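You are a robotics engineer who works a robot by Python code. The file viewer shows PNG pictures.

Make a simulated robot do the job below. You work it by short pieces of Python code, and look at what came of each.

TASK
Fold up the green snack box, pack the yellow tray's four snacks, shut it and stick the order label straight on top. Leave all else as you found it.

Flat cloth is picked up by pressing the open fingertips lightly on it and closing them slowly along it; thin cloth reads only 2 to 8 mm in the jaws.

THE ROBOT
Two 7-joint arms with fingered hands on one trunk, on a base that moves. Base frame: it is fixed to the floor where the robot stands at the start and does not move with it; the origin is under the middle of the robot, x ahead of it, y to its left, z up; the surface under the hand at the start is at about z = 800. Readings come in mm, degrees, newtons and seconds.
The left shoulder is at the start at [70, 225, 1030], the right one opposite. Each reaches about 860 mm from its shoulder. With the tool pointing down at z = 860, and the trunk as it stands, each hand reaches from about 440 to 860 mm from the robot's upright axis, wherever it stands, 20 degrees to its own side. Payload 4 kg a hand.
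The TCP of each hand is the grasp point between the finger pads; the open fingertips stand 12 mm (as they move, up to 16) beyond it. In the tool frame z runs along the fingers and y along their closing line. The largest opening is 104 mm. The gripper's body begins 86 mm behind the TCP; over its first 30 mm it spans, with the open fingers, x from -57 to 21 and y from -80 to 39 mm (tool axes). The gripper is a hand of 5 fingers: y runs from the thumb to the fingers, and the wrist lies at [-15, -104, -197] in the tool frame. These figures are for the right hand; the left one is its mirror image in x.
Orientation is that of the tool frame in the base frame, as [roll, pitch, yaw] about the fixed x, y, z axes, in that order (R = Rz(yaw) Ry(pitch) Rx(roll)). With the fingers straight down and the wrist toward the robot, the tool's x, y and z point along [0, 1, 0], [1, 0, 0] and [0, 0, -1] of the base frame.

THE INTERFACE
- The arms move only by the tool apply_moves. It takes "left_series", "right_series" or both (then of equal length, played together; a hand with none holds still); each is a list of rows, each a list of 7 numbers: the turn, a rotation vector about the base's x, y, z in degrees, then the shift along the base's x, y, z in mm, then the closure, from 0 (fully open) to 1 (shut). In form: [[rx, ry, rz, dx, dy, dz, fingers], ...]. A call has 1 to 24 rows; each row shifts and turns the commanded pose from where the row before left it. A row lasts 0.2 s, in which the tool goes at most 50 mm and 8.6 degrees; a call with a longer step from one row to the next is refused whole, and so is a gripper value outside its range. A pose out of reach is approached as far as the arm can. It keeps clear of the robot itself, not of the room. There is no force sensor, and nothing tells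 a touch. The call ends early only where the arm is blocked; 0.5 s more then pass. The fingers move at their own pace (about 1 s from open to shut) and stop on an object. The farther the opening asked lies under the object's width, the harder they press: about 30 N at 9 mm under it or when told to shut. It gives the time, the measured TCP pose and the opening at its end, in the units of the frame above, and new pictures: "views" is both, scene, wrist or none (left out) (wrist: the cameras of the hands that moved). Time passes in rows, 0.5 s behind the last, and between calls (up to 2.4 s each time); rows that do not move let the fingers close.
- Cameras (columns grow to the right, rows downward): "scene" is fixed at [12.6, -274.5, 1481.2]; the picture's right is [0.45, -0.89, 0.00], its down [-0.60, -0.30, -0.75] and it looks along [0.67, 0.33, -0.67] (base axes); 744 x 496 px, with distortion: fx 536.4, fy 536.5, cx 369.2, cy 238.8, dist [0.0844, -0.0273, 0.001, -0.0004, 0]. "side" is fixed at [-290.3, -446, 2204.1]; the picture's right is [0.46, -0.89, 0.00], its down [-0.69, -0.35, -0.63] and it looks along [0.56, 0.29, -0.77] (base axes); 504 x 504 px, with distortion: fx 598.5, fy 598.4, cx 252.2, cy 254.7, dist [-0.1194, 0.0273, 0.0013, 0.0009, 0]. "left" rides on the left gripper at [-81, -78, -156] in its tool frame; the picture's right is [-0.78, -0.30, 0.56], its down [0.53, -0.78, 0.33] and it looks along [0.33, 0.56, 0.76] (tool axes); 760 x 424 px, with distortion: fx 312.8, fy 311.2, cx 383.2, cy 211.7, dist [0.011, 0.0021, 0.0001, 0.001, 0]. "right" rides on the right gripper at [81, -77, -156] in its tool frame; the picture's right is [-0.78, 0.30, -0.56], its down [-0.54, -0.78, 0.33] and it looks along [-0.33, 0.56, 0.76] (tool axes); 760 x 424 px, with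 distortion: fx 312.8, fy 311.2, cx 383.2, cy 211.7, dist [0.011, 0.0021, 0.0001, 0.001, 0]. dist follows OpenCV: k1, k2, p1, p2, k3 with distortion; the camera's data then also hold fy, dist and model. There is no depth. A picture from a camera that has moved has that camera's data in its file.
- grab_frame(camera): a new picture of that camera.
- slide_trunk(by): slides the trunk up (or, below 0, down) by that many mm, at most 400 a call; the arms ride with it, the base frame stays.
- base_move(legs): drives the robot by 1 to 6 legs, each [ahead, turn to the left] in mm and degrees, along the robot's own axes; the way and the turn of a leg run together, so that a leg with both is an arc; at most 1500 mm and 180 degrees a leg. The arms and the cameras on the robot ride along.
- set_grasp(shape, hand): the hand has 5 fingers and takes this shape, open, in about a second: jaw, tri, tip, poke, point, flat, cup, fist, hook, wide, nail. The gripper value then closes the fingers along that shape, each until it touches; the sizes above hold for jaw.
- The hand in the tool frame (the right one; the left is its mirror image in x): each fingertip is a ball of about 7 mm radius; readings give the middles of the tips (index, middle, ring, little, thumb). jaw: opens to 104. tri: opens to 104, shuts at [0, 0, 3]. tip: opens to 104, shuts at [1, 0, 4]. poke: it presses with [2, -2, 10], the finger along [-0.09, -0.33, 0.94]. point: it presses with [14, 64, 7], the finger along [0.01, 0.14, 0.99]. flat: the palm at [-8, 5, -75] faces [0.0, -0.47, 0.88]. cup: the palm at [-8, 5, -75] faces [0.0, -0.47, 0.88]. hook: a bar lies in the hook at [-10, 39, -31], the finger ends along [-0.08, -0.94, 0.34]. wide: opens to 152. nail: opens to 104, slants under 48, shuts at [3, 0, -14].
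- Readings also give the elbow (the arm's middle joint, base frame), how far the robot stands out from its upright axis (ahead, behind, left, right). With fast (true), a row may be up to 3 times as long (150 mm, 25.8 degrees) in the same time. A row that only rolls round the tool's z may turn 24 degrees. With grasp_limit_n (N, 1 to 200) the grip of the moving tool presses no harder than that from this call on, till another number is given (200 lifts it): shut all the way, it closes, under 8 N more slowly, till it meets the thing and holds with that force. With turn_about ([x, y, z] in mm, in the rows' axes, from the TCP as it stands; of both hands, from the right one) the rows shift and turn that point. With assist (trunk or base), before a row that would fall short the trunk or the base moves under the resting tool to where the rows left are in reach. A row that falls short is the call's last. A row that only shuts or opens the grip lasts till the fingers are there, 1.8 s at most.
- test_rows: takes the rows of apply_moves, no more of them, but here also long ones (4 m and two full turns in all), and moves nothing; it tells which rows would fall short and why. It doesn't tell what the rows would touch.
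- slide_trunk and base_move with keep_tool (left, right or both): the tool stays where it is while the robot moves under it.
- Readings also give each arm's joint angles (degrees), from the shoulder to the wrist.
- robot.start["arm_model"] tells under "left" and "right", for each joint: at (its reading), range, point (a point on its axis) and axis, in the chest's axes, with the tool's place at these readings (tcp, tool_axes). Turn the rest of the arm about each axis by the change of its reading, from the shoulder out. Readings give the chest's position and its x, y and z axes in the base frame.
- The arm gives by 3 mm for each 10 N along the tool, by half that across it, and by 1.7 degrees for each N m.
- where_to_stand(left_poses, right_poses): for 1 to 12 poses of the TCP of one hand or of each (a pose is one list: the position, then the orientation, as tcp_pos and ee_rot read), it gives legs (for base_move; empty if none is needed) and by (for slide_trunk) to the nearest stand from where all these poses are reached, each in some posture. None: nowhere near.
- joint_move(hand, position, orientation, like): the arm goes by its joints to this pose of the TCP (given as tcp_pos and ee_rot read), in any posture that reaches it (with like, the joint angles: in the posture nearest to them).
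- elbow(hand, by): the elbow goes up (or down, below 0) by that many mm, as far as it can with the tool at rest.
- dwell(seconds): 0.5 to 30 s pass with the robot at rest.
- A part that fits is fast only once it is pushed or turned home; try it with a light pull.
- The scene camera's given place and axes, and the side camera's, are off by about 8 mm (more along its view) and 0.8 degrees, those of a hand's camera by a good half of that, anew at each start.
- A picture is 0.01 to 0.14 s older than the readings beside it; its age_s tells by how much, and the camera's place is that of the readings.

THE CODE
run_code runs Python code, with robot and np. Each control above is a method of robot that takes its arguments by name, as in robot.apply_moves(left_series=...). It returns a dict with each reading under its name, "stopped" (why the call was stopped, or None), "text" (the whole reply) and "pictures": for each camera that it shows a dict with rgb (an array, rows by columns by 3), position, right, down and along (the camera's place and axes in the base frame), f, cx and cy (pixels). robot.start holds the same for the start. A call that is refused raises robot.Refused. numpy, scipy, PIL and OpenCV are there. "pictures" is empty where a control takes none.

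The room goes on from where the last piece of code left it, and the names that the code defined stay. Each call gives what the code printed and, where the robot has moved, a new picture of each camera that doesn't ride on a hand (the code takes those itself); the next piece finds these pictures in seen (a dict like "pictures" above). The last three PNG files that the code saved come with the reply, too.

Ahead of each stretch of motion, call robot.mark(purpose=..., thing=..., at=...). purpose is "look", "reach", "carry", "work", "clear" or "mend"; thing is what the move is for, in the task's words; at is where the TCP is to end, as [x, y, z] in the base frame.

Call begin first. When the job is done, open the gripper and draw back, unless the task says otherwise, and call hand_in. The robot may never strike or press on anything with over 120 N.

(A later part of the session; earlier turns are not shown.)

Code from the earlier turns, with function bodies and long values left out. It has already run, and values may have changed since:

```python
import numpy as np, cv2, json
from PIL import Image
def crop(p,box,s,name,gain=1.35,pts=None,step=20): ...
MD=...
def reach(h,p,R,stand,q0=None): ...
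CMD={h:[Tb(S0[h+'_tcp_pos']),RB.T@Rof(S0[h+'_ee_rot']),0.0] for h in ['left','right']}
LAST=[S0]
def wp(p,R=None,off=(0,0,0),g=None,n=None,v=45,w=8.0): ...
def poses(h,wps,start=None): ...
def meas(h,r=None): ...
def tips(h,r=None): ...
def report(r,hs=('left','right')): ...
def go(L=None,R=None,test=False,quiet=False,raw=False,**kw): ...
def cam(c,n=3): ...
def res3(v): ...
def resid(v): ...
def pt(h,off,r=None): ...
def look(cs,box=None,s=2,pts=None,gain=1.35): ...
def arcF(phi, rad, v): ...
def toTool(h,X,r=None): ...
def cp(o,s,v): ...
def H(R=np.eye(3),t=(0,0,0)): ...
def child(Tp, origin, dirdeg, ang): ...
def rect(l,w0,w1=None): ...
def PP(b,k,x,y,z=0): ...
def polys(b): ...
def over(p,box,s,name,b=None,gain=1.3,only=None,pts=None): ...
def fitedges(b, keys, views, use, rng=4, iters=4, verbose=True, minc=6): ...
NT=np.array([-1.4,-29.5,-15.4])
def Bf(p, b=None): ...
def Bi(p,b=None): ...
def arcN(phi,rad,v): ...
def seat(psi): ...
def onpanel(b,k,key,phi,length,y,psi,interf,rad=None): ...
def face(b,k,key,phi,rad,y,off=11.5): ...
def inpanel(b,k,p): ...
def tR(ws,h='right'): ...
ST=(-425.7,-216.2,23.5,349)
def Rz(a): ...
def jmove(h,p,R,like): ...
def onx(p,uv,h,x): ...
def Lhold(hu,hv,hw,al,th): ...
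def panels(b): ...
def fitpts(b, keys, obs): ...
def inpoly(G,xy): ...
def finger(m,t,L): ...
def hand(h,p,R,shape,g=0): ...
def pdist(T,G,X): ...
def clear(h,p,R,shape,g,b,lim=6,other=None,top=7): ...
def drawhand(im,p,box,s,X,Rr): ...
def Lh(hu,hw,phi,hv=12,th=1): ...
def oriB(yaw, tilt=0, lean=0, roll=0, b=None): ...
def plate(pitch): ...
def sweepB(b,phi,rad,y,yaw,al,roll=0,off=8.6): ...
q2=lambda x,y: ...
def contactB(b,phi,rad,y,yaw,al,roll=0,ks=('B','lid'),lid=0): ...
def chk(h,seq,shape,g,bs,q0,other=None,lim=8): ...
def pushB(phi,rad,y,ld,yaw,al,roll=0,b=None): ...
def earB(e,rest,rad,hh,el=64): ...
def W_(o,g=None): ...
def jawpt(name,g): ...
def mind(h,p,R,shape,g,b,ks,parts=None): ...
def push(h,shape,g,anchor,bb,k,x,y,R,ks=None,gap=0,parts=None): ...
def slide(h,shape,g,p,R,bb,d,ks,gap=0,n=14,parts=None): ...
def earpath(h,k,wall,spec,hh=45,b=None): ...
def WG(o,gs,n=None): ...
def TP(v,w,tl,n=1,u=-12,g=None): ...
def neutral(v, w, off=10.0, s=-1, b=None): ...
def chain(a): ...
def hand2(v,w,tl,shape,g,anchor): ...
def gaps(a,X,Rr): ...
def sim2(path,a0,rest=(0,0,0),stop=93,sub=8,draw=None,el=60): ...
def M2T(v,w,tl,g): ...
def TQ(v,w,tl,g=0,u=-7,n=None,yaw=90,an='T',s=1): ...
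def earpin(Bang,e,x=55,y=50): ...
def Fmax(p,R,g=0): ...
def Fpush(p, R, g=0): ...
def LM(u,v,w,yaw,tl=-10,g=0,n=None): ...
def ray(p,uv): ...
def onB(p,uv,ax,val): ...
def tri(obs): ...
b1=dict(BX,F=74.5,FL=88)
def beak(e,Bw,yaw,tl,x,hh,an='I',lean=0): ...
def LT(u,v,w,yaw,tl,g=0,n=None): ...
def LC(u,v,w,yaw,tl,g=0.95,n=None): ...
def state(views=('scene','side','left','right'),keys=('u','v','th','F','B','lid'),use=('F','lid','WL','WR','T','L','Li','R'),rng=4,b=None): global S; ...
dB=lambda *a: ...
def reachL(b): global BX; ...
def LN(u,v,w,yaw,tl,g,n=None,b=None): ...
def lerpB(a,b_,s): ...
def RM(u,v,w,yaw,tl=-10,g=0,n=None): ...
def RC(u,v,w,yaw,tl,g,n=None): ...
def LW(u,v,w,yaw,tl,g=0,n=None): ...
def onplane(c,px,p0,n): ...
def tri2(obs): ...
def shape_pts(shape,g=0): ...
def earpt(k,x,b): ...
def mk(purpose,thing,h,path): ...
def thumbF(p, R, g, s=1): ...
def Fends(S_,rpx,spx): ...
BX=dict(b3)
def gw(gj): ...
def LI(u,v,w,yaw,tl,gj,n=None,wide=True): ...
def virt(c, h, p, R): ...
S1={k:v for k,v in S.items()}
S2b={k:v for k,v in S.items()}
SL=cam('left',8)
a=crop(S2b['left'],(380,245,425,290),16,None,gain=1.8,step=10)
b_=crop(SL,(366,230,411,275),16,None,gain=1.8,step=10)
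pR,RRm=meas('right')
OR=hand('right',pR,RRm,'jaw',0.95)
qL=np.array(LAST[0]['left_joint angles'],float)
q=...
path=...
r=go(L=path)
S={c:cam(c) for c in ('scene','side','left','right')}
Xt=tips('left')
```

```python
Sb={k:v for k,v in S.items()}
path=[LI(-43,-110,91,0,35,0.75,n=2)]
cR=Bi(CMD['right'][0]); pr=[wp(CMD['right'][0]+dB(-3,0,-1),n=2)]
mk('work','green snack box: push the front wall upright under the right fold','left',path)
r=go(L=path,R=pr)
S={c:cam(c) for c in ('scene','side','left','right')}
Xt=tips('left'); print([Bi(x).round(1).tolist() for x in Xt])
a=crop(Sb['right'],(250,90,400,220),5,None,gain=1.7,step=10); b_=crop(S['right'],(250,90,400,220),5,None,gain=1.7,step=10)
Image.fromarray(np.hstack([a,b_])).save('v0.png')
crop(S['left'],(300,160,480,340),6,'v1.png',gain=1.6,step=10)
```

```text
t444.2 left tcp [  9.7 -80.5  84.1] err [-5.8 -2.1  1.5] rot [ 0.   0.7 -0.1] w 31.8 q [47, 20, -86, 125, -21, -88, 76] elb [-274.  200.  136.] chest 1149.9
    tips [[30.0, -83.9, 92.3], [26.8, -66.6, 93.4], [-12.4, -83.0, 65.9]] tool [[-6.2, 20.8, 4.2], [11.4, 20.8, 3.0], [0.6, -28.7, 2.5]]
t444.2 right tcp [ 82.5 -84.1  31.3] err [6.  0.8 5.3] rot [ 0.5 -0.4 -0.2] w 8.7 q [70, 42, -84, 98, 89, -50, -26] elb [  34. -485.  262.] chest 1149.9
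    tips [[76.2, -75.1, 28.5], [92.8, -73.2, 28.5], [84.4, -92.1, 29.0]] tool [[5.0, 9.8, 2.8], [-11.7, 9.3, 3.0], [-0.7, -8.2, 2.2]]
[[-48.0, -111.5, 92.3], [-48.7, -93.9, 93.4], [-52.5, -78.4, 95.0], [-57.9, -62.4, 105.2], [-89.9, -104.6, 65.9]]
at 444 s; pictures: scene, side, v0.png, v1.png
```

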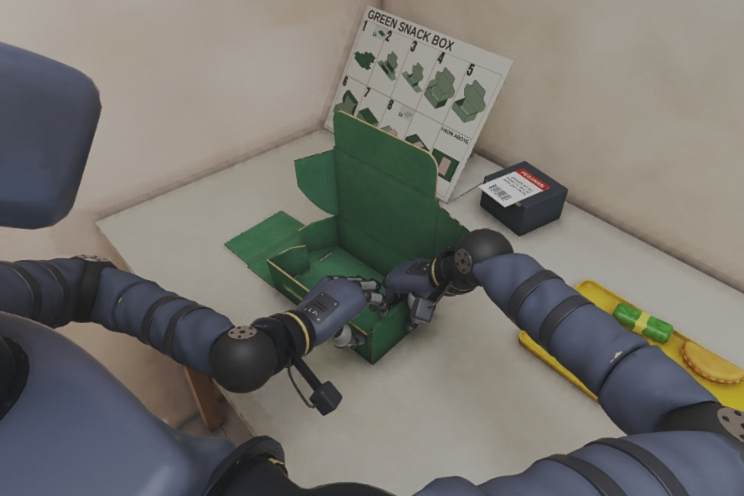

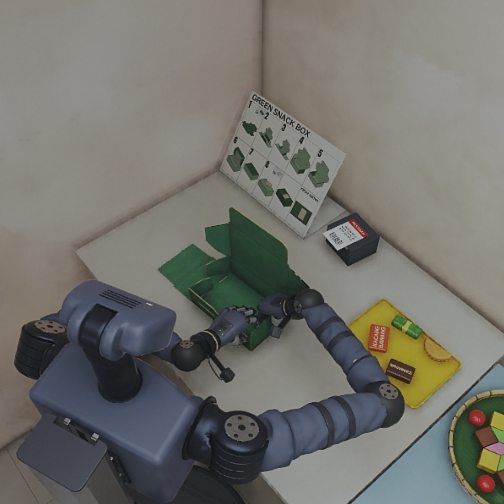

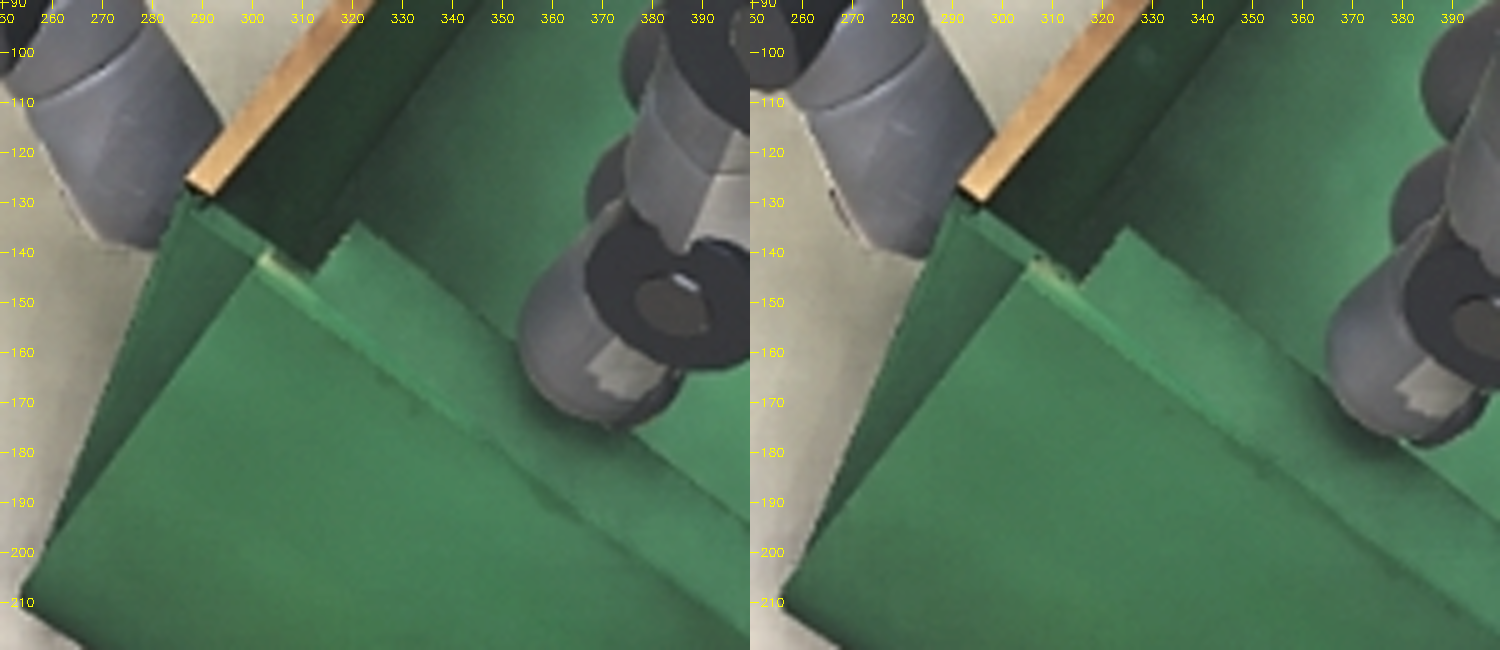

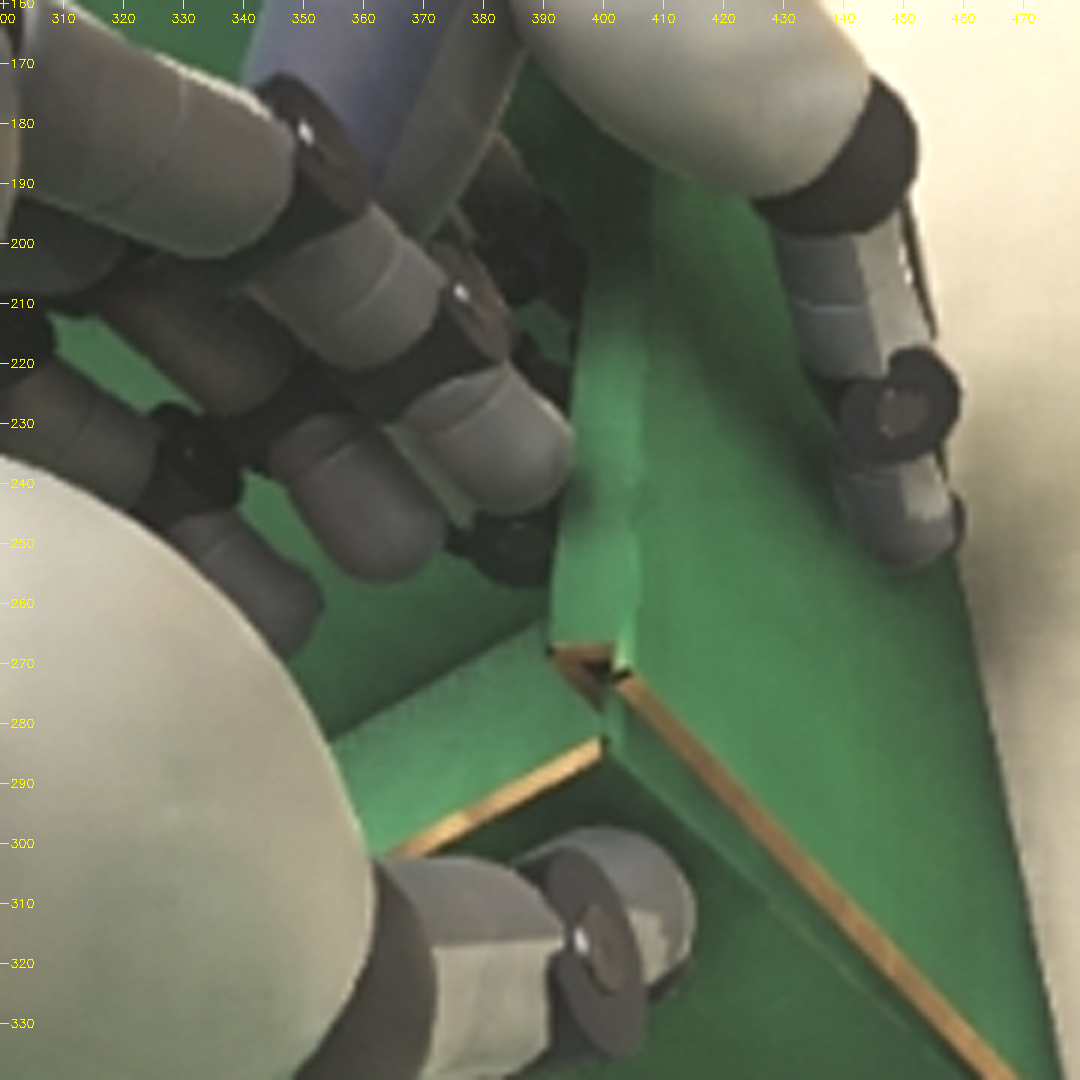

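```python
Sb={k:v for k,v in S.items()}
path=[LI(-43.5,-111.5,85,0,35,0.75,n=1),LI(-43.5,-111.5,75.5,0,35,0.75,n=2),LI(-43.5,-111.5,75.5,0,35,0.75,n=3)]
pr=[wp(CMD['right'][0],n=3),wp(CMD['right'][0],g=0.95,n=1),wp(CMD['right'][0],n=2)]
mk('work','green snack box: press the right wall top down so the tabs click in','left',path)
r=go(L=path,R=pr)
S={c:cam(c) for c in ('scene','side','left','right')}
Xt=tips('left'); print([Bi(x).round(1).tolist() for x in Xt])
a=crop(Sb['right'],(250,90,400,220),5,None,gain=1.7,step=10); b_=crop(S['right'],(250,90,400,220),5,None,gain=1.7,step=10)
Image.fromarray(np.hstack([a,b_])).save('v0.png')
crop(S['left'],(300,160,480,340),6,'v1.png',gain=1.6,step=10)
```

```text
t445.9 left tcp [ 10.  -83.3  78.5] err [-5.3 -3.4 11.4] rot [-0.2 -0.6 -0.3] w 32.8 q [46, 20, -87, 125, -24, -87, 77] elb [-278.  197.  128.] chest 1150.0
    tips [[31.4, -85.9, 88.4], [26.9, -69.5, 88.1], [-8.5, -84.0, 61.1]] tool [[-5.5, 22.7, 4.1], [11.4, 20.8, 3.0], [1.9, -25.1, 3.4]]
t445.9 right tcp [ 82.  -84.3  31.1] err [5.5 0.5 5.1] rot [ 0.4 -0.6 -0.3] w 9.4 q [70, 42, -84, 98, 89, -50, -26] elb [  34. -485.  262.] chest 1150.0
    tips [[75.7, -75.3, 28.3], [92.7, -72.3, 29.1], [85.0, -93.2, 28.5]] tool [[5.0, 9.8, 2.8], [-12.3, 10.4, 2.2], [-1.7, -9.2, 2.6]]
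[[-46.9, -113.6, 88.4], [-49.0, -96.7, 88.1], [-52.8, -81.2, 89.6], [-58.4, -65.1, 99.5], [-86.2, -106.2, 61.1]]
at 446 s; pictures: scene, side, v0.png, v1.png
```

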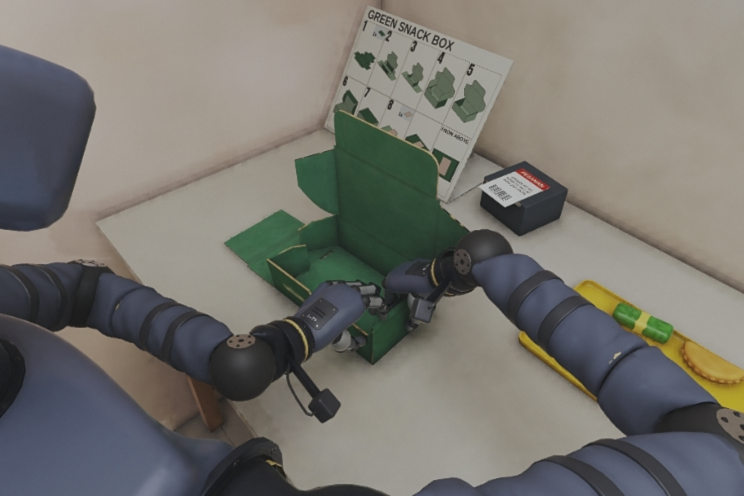

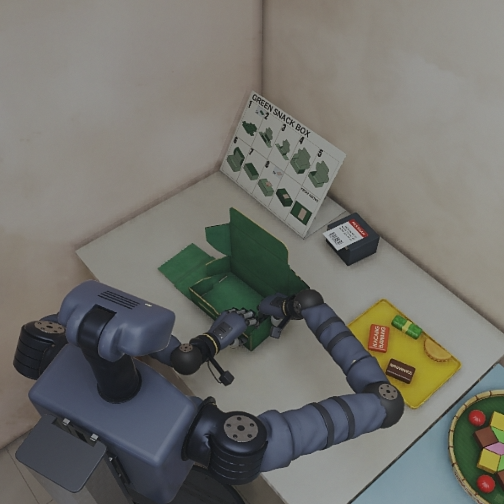

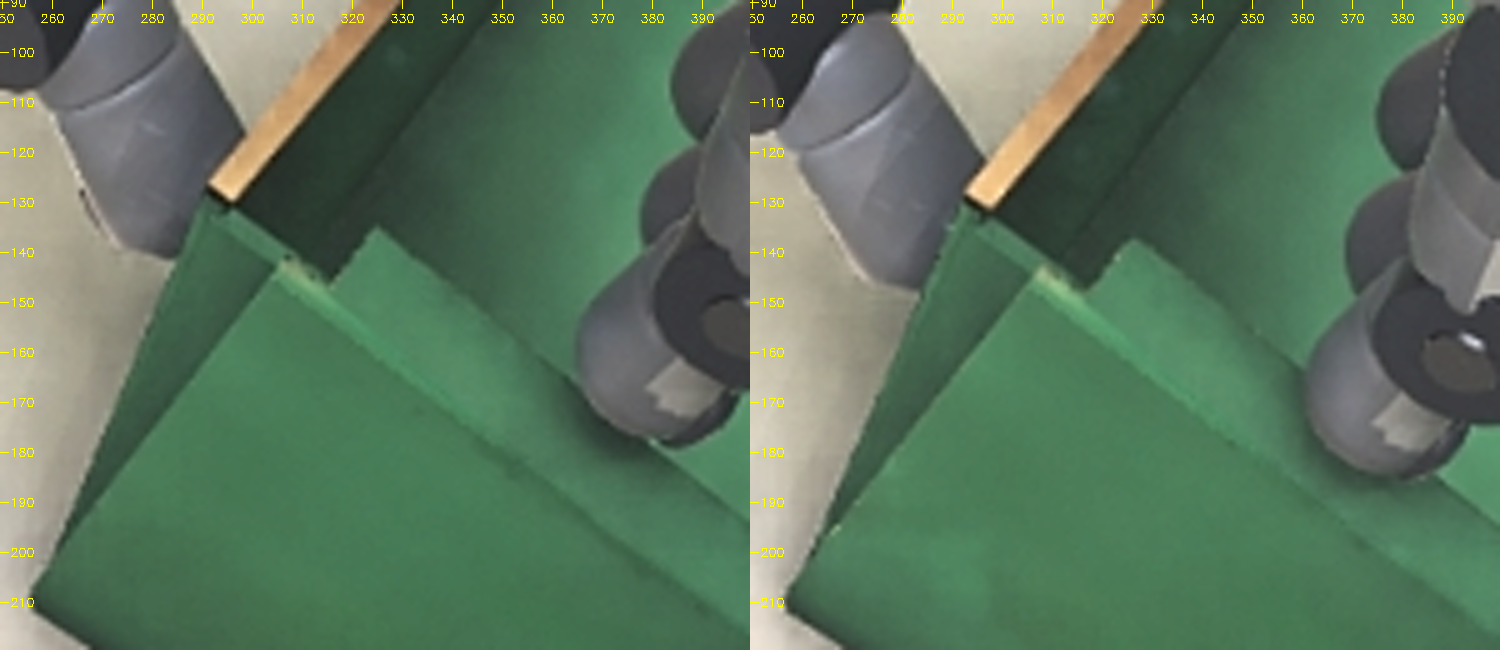

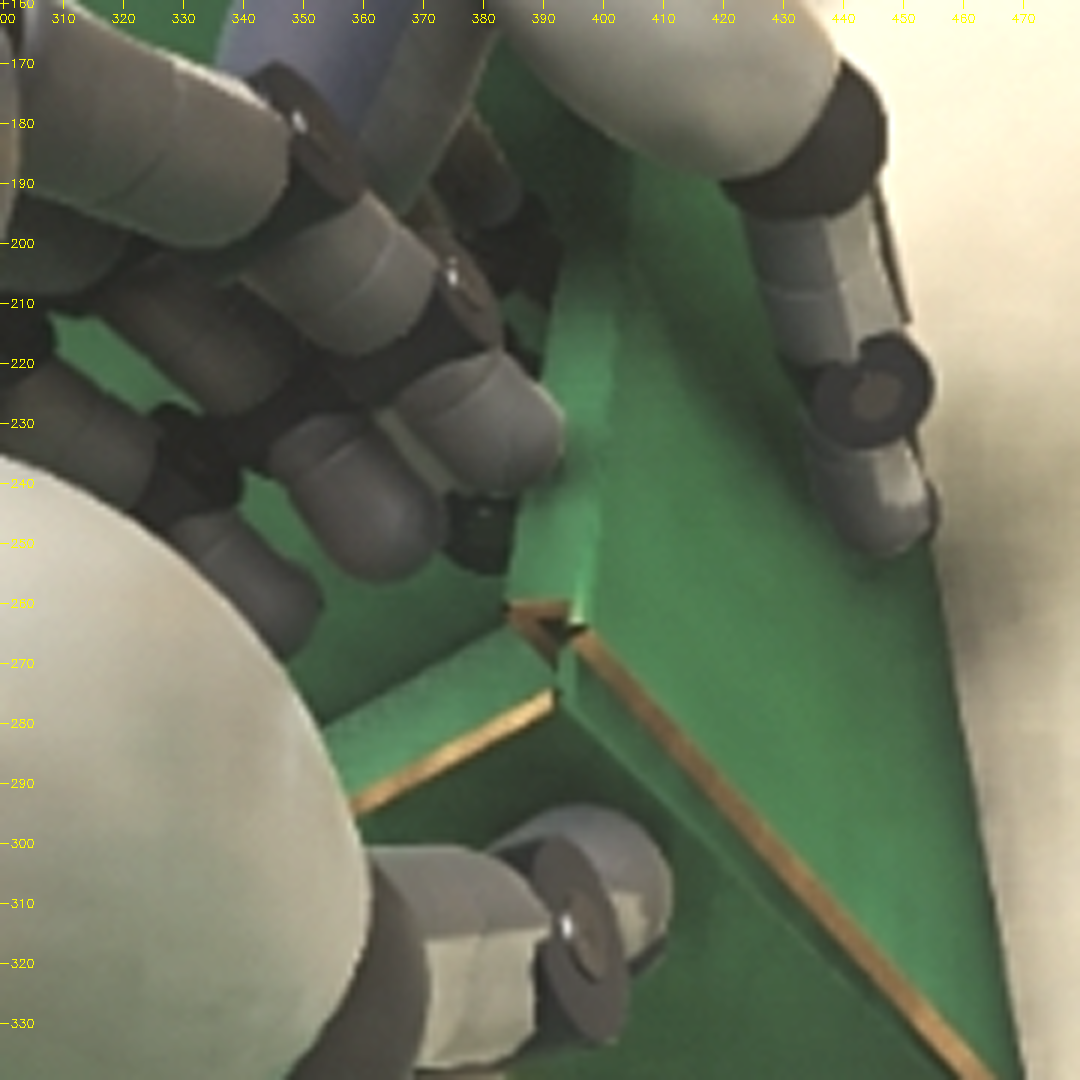

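```python
Sb={k:v for k,v in S.items()}
pr=[wp(CMD['right'][0],g=0.91,n=1),wp(CMD['right'][0],n=1)]
r=go(R=pr); report(r,['left'])
S={c:cam(c) for c in ('scene','side','left','right')}
Xt=tips('left'); print([Bi(x).round(1).tolist() for x in Xt])
a=crop(Sb['right'],(250,90,400,220),5,None,gain=1.7,step=10); b_=crop(S['right'],(250,90,400,220),5,None,gain=1.7,step=10)
Image.fromarray(np.hstack([a,b_])).save('v0.png')
crop(S['left'],(300,160,480,340),6,'v1.png',gain=1.6,step=10)
```

```text
t446.8 right tcp [ 77.  -83.6  26.7] err [0.5 1.3 0.7] rot [ 0.  -0.2  0. ] w 9.7 q [69, 42, -84, 98, 89, -50, -25] elb [  32. -485.  258.] chest 1149.1
    tips [[71.0, -72.6, 22.1], [86.2, -69.9, 24.9], [80.4, -93.2, 25.1]] tool [[4.3, 11.7, 4.6], [-11.1, 12.1, 1.8], [-1.9, -10.0, 1.6]]
t446.8 left tcp [ 11.8 -83.2  76.5] err [-3.5 -3.2  9.4] rot [-0.2 -0.9 -0.3] w 30.7 q [46, 20, -87, 124, -24, -86, 78] elb [-280.  200.  129.] chest 1149.1
    tips [[34.1, -86.4, 87.7], [28.7, -69.3, 86.2], [-2.6, -84.5, 62.2]] tool [[-6.2, 24.1, 3.7], [11.4, 20.8, 3.0], [0.7, -20.1, 3.1]]
[[-44.3, -114.5, 87.7], [-47.3, -96.9, 86.2], [-51.0, -81.3, 87.7], [-56.7, -65.3, 97.5], [-80.4, -107.5, 62.2]]
at 447 s; pictures: scene, side, v0.png, v1.png
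```

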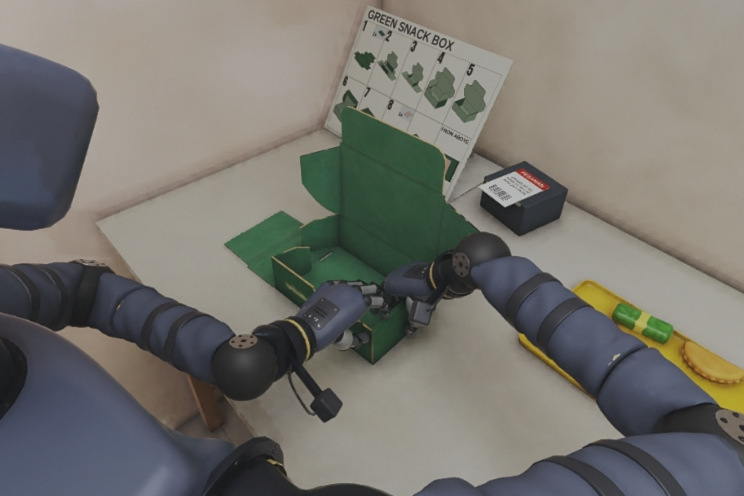

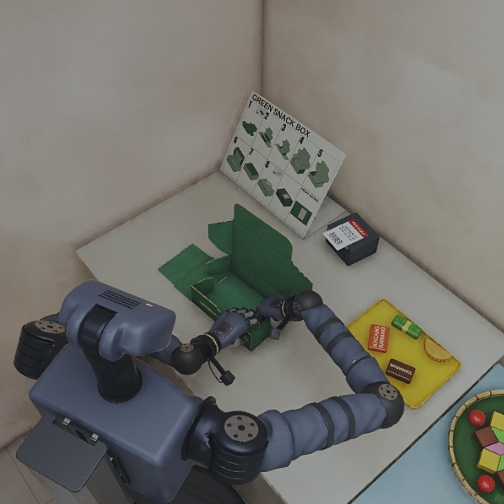

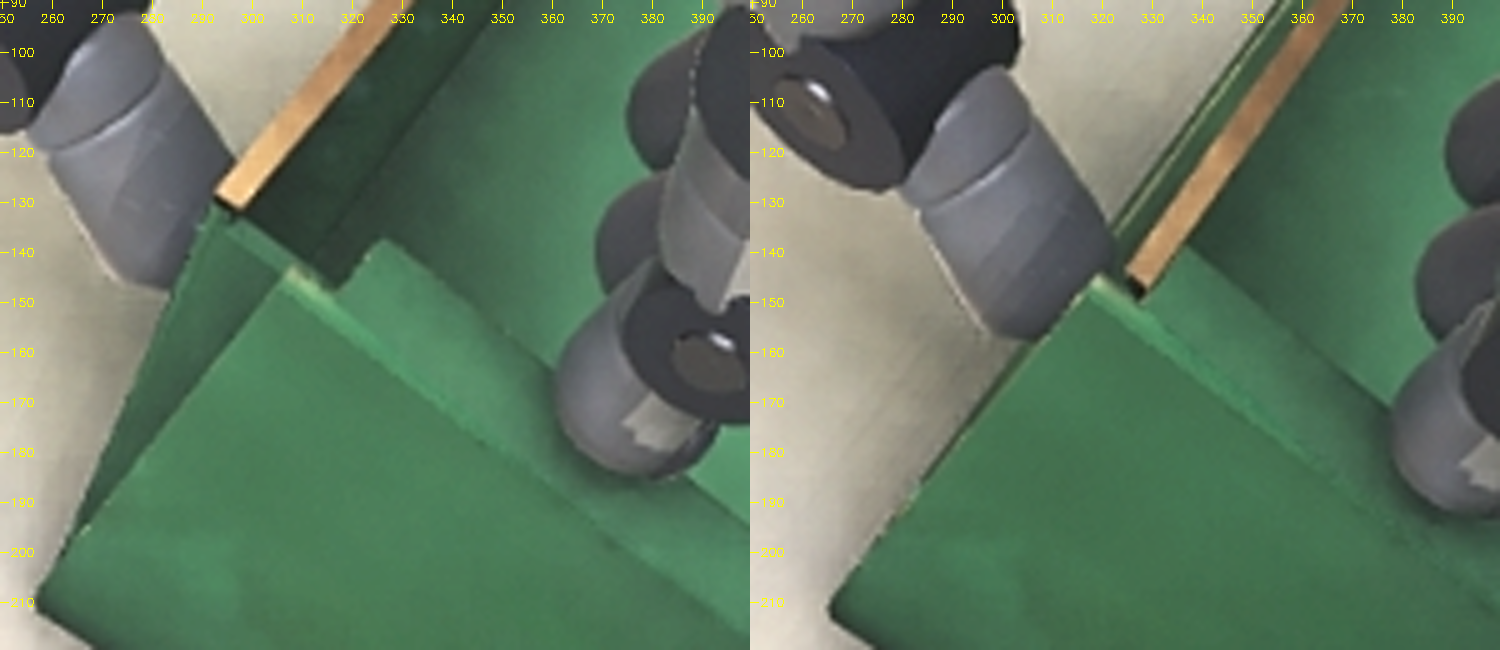

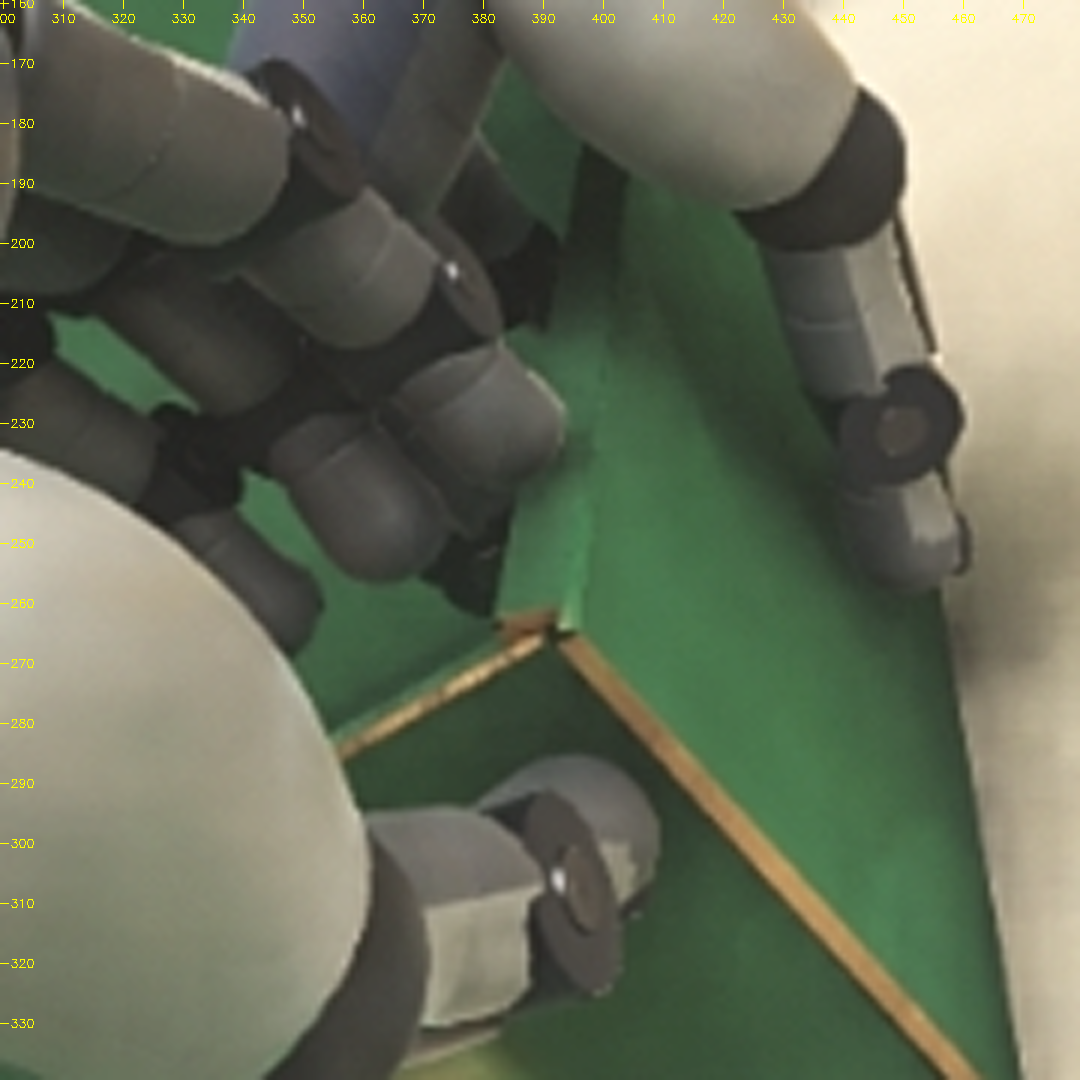

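```python
SL=cam('left',8); sc,rt=S['scene'],S['right']
a=crop(Sb['left'],(370,243,415,288),16,None,gain=1.8,step=10); b_=crop(SL,(368,243,413,288),16,None,gain=1.8,step=10)
Image.fromarray(np.hstack([a,b_])).save('v0.png')
obs=[(sc,'base',-78,-118.5,(372.5,363.5)),(rt,'base',-78,-118.5,(265.5,210.5)),(sc,'base',41,112,(325,255.5))]
b3=fitpts(dict(BX,F=90,B=85,R=89),['u','v','th'],obs)
b3=fitedges(b3,['u','v','th','B','R','F'],list(S.values()),['F','lid','WL','WR','T','R','L','Li'],rng=5)
over(sc,(200,100,500,390),3,'v1.png',b3,gain=1.5)
over(rt,(200,0,560,380),3,'v2.png',b3,gain=1.6)
```

```text
{'u': 69.4, 'v': 34.4, 'th': 6.7} 0.7
{'u': 70.1, 'v': 31.3, 'th': 6.2, 'B': 87.2, 'R': 90.0, 'F': 90.6} n 818 med 0.64
at 447 s; pictures: v0.png, v1.png, v2.png
```

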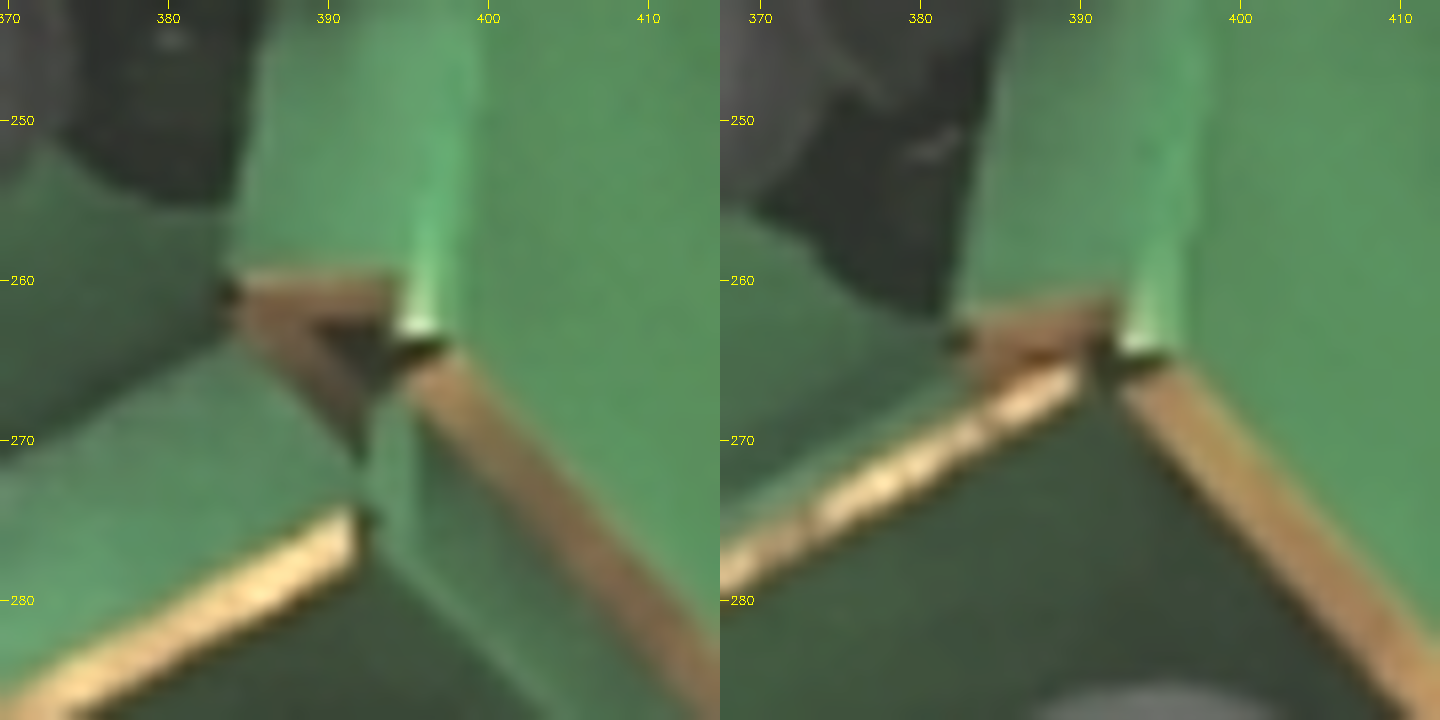

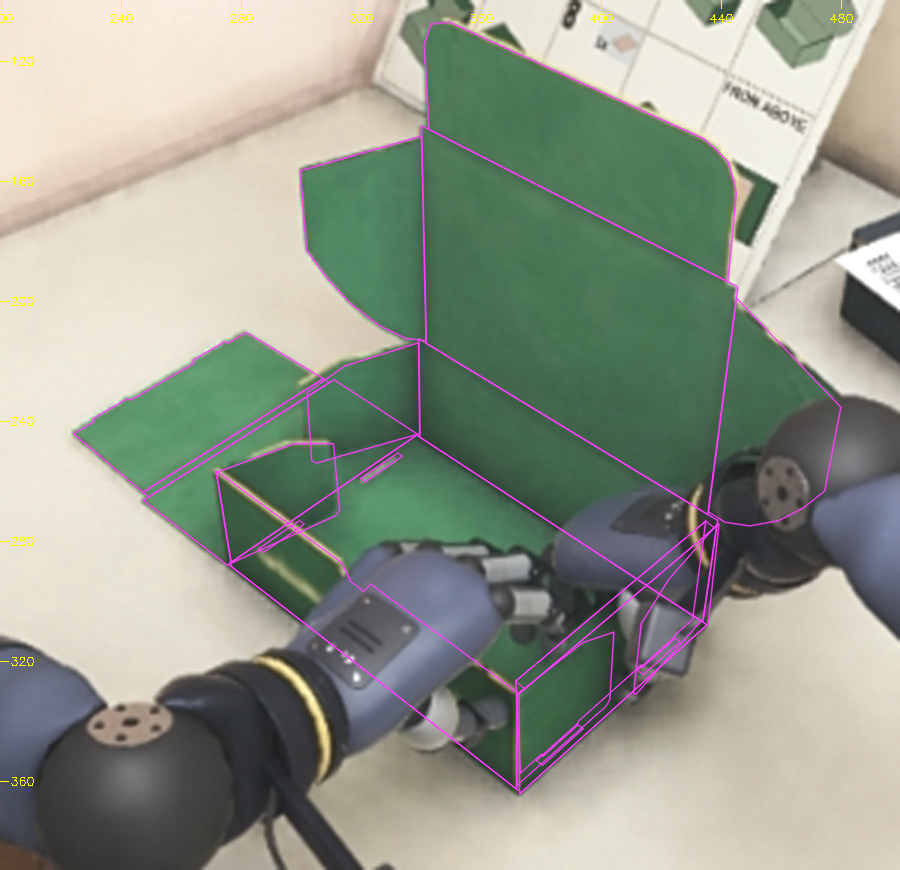

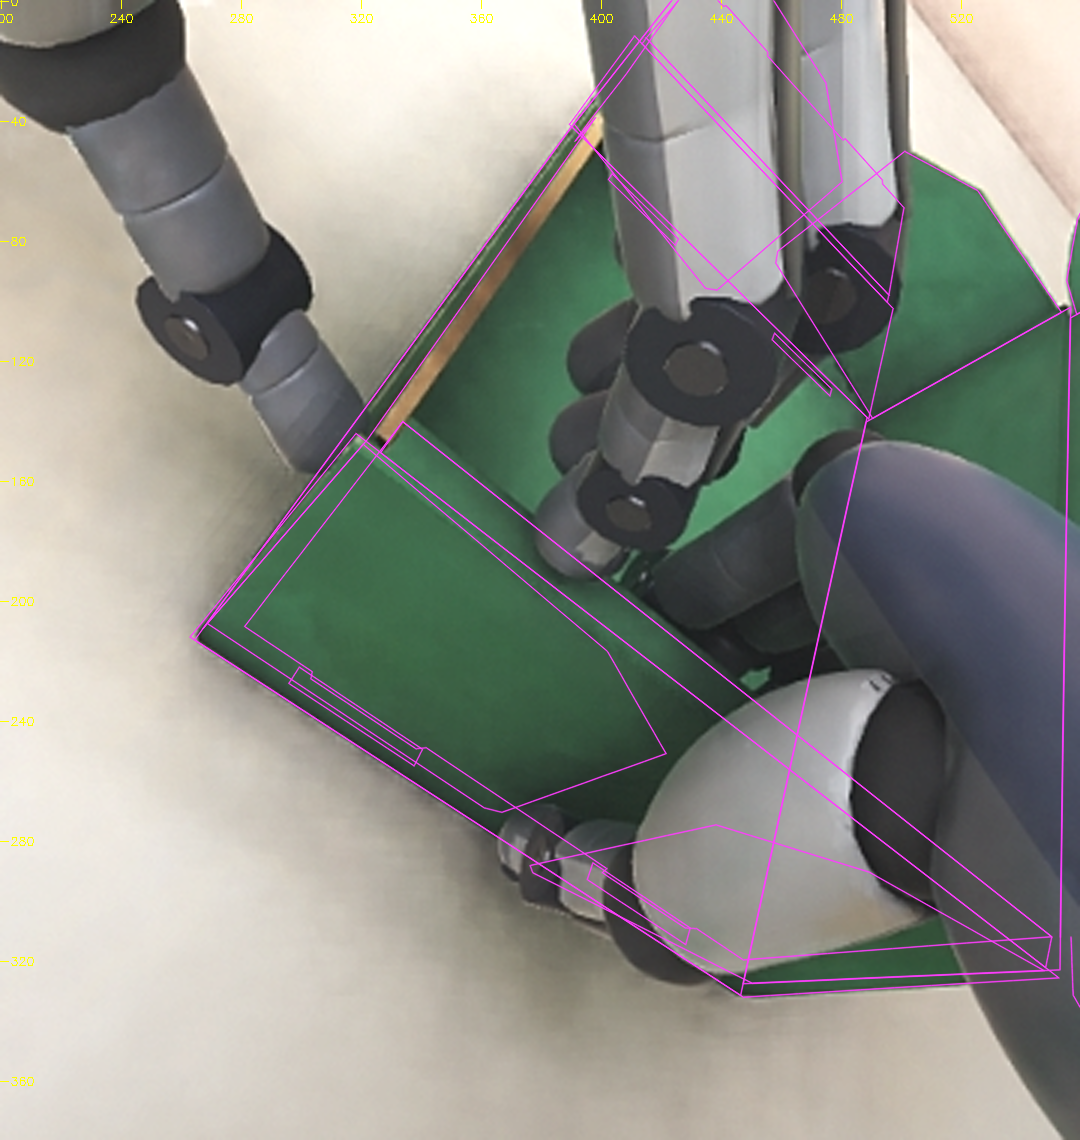

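```python
Sb={k:v for k,v in S.items()}; SLb=SL
path=[wp(CMD['left'][0]+dB(-1.5,1.0,-8),n=2)]
mk('work','green snack box: press the right wall top down so the tabs click in','left',path)
r=go(L=path); report(r,['right'])
S={c:cam(c) for c in ('scene','side','left','right')}; SL=cam('left',8)
Xt=tips('left'); print([Bi(x).round(1).tolist() for x in Xt])
a=crop(SLb,(368,240,413,285),16,None,gain=1.8,step=10); b_=crop(SL,(364,238,409,283),16,None,gain=1.8,step=10)
Image.fromarray(np.hstack([a,b_])).save('v0.png')
a=crop(Sb['right'],(290,100,440,230),5,None,gain=1.7,step=10); b_=crop(S['right'],(290,100,440,230),5,None,gain=1.7,step=10)
Image.fromarray(np.hstack([a,b_])).save('v1.png')
b4=fitedges(b3,['u','v','th','B','R','F'],list(S.values()),['F','lid','WL','WR','T','R','L','Li'],rng=4)
```

```text
t447.8 left tcp [ 10.2 -83.6  72.6] err [-3.4 -4.4 13.5] rot [-0.3 -1.8 -0.3] w 31.0 q [45, 21, -88, 124, -26, -86, 78] elb [-281.  198.  126.] chest 1149.3
    tips [[35.5, -86.1, 85.3], [26.9, -69.7, 82.5], [-3.2, -84.9, 59.2]] tool [[-6.0, 27.4, 4.6], [11.4, 20.8, 3.0], [0.6, -18.8, 2.7]]
t447.8 right tcp [ 75.5 -84.5  27.2] err [-1.   0.3  1.2] rot [ 0.  -0.2  0. ] w 9.4 q [69, 42, -84, 98, 89, -50, -26] elb [  32. -486.  258.] chest 1149.3
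    tips [[69.2, -73.6, 24.8], [85.8, -72.0, 24.5], [78.9, -94.1, 25.6]] tool [[4.7, 11.7, 2.4], [-12.0, 10.8, 2.7], [-1.9, -10.0, 1.6]]
[[-42.9, -114.4, 85.3], [-49.0, -97.0, 82.5], [-52.8, -81.4, 83.9], [-58.6, -65.3, 93.6], [-81.0, -107.8, 59.2]]
{'u': 70.2, 'v': 31.3, 'th': 6.1, 'B': 87.0, 'R': 89.0, 'F': 90.7} n 771 med 0.5
at 448 s; pictures: scene, side, v0.png, v1.png
```

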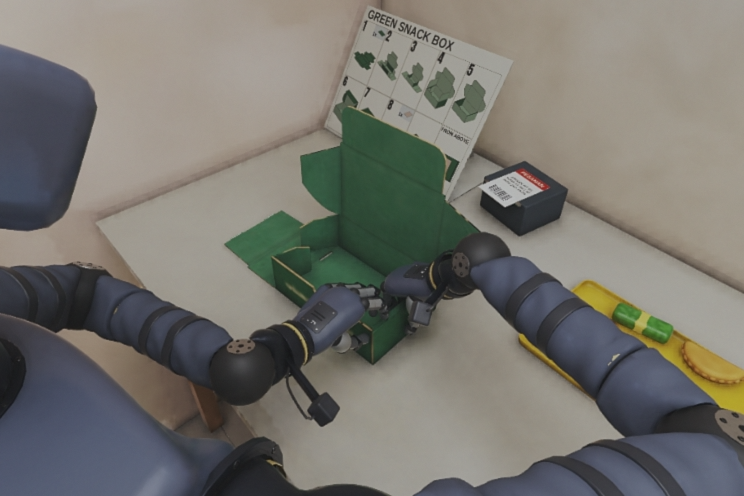

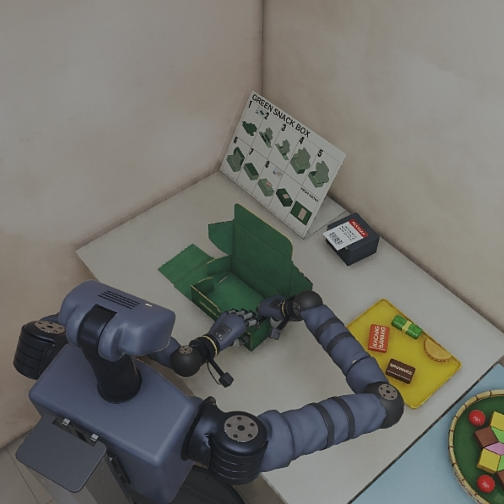

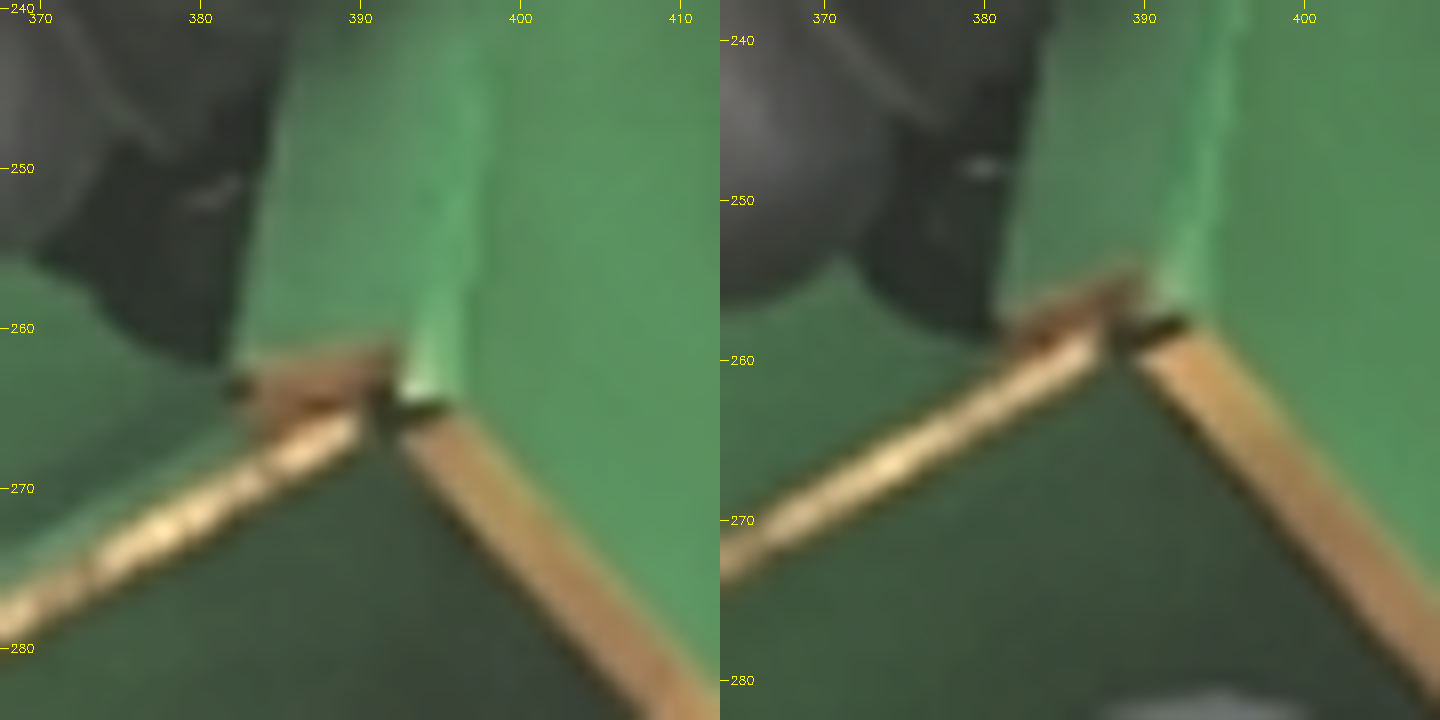

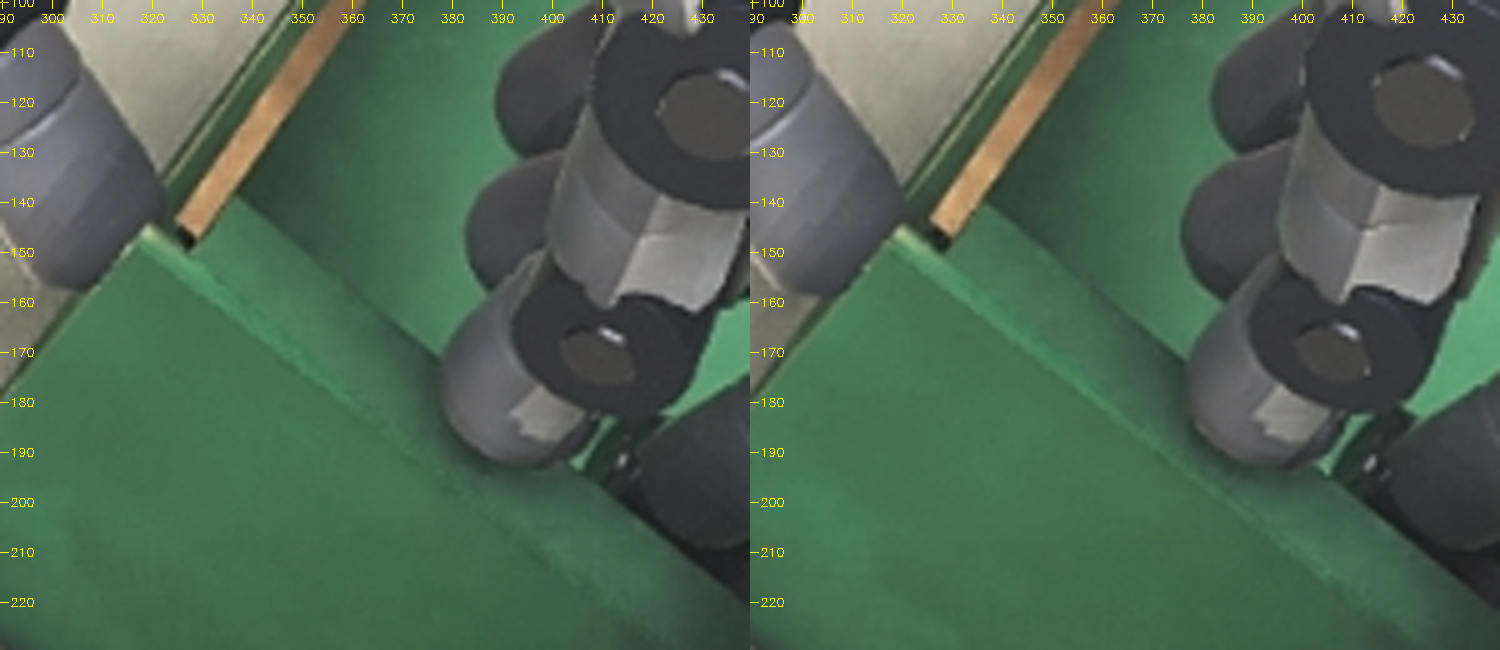

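```python
BX=dict(b4,Rs=85,Ri=95,BL=63,FL=100,FR=90,BR=90)
def TL(v,w,tl,g=0,u=0,n=None,yaw=90): return wp(Bf((u,v,w)),oriB(-yaw,tl),off=jawpt('T',g)*[-1,1,1],g=g,n=n,v=48,w=8.4)
def TPL(v,w,tl,n=1,u=-12,g=None,yaw=90): return wp(Bf((u,v,w)),oriB(-yaw,tl),off=NT*[-1,1,1],n=n,g=g)
q=np.array([55,44,-62,118,35,-83,60.])
for k in [LC(0,160,100,-30,5),LC(0,220,80,-60,5),TPL(293,6.5,4),TPL(262,55,10),TPL(219,76,18),TL(236,30,33,u=-7),TL(209,9.5,49,u=-7),TL(165,60,30),TL(127,75,27),TL(127,75,62,g=.55),TL(128,60,33,g=.55),TL(125,52,0,g=.55),LC(0,114.5,27,-90,0)]:
    R_=k['R']; p_=k['p']-R_@k['off']; q,ep,er,pts=reach('left',p_,R_,ST,q)
    print(Bi(p_).round(0),q.round(0),round(ep,1),round(er,1),'elbow',pts[3].round(0),'wrist',pts[5].round(0))
print(b1)
```

```text
[ -0. 160. 100.] [ 63.  49. -62.  94.  79. -56. -10.] 0.0 0.0 elbow [-353.  318.  252.] wrist [-52. 253. 287.]
[  0. 220.  80.] [ 65.  42. -59.  65. 105. -74. -64.] 0.1 0.0 elbow [-318.  304.  250.] wrist [-13. 357. 267.]
[-13. 262.  -7.] [  73.   17.  -64.    5.  103.  -98. -123.] 1.3 0.2 elbow [-208.  224.  261.] wrist [ 29. 408. 183.]
[-13. 230.  45.] [  77.   15.  -62.    2.  105. -105. -120.] 5.9 1.8 elbow [-188.  207.  287.] wrist [ 43. 404. 217.]
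[-13. 186.  70.] [  77.   13.  -59.    2.  110. -110. -116.] 11.5 3.5 elbow [-182.  199.  288.] wrist [ 55. 388. 218.]
[ -7. 187.  64.] [  73.   16.  -46.    2.  110. -113. -117.] 11.3 0.6 elbow [-220.  231.  246.] wrist [ 27. 407. 180.]
[ -7. 171.  56.] [  68.   16.  -34.    2.  113. -115. -115.] 24.0 4.3 elbow [-231.  226.  217.] wrist [  7. 406. 130.]
[  0. 114.  91.] [  75.    8.  -18.    2.   81. -112. -111.] 14.0 4.2 elbow [-173.  185.  285.] wrist [ 78. 346. 200.]
[  0.  75. 104.] [  77.    4.  -21.    2.   82. -111. -108.] 24.7 7.4 elbow [-160.  163.  293.] wrist [105. 306. 216.]
[  0. 115. 104.] [  67.   12.  -16.    2.  109. -115. -109.] 6.1 4.0 elbow [-215.  199.  205.] wrist [ 31. 365. 114.]
[  0. 103.  79.] [  73.    8.  -19.    2.   85. -111. -112.] 12.4 3.7 elbow [-174.  181.  274.] wrist [ 76. 339. 178.]
[ 0. 94. 55.] [  79.   -1.  -37.    2.   72. -102. -106.] 33.9 10.6 elbow [-145.  133.  301.] wrist [132. 255. 234.]
[  0. 115.  27.] [  76.    1.  -39.    2.   74. -100. -109.] 28.6 9.0 elbow [-152.  143.  287.] wrist [118. 275. 207.]
{'u': 37.4, 'v': 56.3, 'th': 24.85, 'F': 74.5, 'B': 74.6, 'FL': 88, 'FR': 90, 'BL': 0, 'BR': 90, 'L': 0, 'R': 89.3, 'Ls': 0, 'Rs': 25, 'Li': 0, 'Ri': 76, 'lid': 0.5, 'WL': 0, 'WR': 0, 'T': 0, 'pitch': 0, 'roll': 0, 'w': 1.2}
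at 448 s; pictures: none, as the robot has not moved
```

```python
BXnow=dict(BX)
def evalpose(b,verbose=False):
    global BX
    old=BX; BX=b
    try:
        Ls=[LC(0,160,90,-30,25),LC(30,60,70,-20,25),LC(0,220,80,-60,5),TPL(293,6.5,4),TPL(262,55,10),TPL(219,76,18),TL(236,30,33,u=-7),TL(209,9.5,49,u=-7),TL(165,60,30),TL(127,75,27),TL(127,75,62,g=.55),TL(128,60,33,g=.55),TL(125,52,0,g=.55),LC(0,114.5,27,-90,0)]
        Rs=[RC(0,-114.5,27,90,0,1),RM(-32,0,5,30,-11),RM(-32,0,5,57,-11),wp(Bf((-48,112,88)),oriB(0,35),off=jawpt('I',.75))]
        out=[]
        for h,seq,q in (('left',Ls,np.array([55,44,-62,118,35,-83,60.])),('right',Rs,np.array([69,42,-84,98,89,-50,-26.]))):
            m=[]
            for k in seq:
                R_=k['R']; p_=k['p']-R_@k['off']; q,ep,er,pts=reach(h,p_,R_,ST,q); rg=MD[h]['rg']
                mg=np.minimum(q-rg[:,0],rg[:,1]-q); m.append((round(float(mg.min()-3*ep-3*er)),int(mg.argmin())+1))
                if verbose: print(h,Bi(p_).round(0),q.round(0),round(ep,1),pts[3].round(0))
            out.append(m)
        return out
    finally: BX=old
for (u,v,th) in [(60,-20,30),(40,-30,28),(40,-10,35),(20,-30,24),(60,0,36),(30,-50,20)]:
    print((u,v,th),*evalpose(dict(BX,u=u,v=v,th=th)),sep='\n   ')
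```

```text
(60, -20, 30)
   [(14, 4), (25, 4), (31, 4), (50, 4), (46, 4), (43, 5), (24, 5), (10, 5), (33, 5), (39, 5), (5, 5), (29, 5), (48, 4), (49, 4)]
   [(50, 6), (27, 4), (34, 4), (12, 6)]
(40, -30, 28)
   [(11, 4), (21, 4), (29, 4), (48, 4), (44, 4), (42, 5), (23, 5), (9, 5), (32, 5), (39, 5), (3, 5), (28, 5), (44, 4), (45, 4)]
   [(53, 6), (23, 4), (29, 4), (7, 6)]
(40, -10, 35)
   [(7, 4), (20, 4), (23, 4), (41, 4), (37, 4), (36, 4), (21, 5), (4, 5), (32, 5), (39, 4), (0, 5), (29, 5), (40, 4), (41, 4)]
   [(48, 6), (26, 4), (34, 4), (15, 6)]
(20, -30, 24)
   [(11, 4), (18, 4), (30, 4), (50, 5), (45, 5), (39, 5), (22, 5), (8, 5), (29, 5), (36, 5), (1, 5), (26, 5), (43, 4), (44, 4)]
   [(45, 4), (20, 4), (24, 4), (0, 6)]
(60, 0, 36)
   [(10, 4), (24, 4), (26, 4), (44, 4), (40, 4), (40, 4), (23, 5), (6, 5), (33, 5), (41, 5), (2, 5), (29, 5), (45, 4), (45, 4)]
   [(45, 6), (31, 4), (39, 4), (19, 6)]
(30, -50, 20)
   [(15, 4), (21, 4), (35, 4), (50, 5), (45, 5), (40, 5), (24, 5), (11, 5), (30, 5), (36, 5), (4, 5), (28, 5), (47, 4), (49, 4)]
   [(42, 4), (18, 4), (22, 4), (0, 6)]
at 448 s; pictures: none, as the robot has not moved
```

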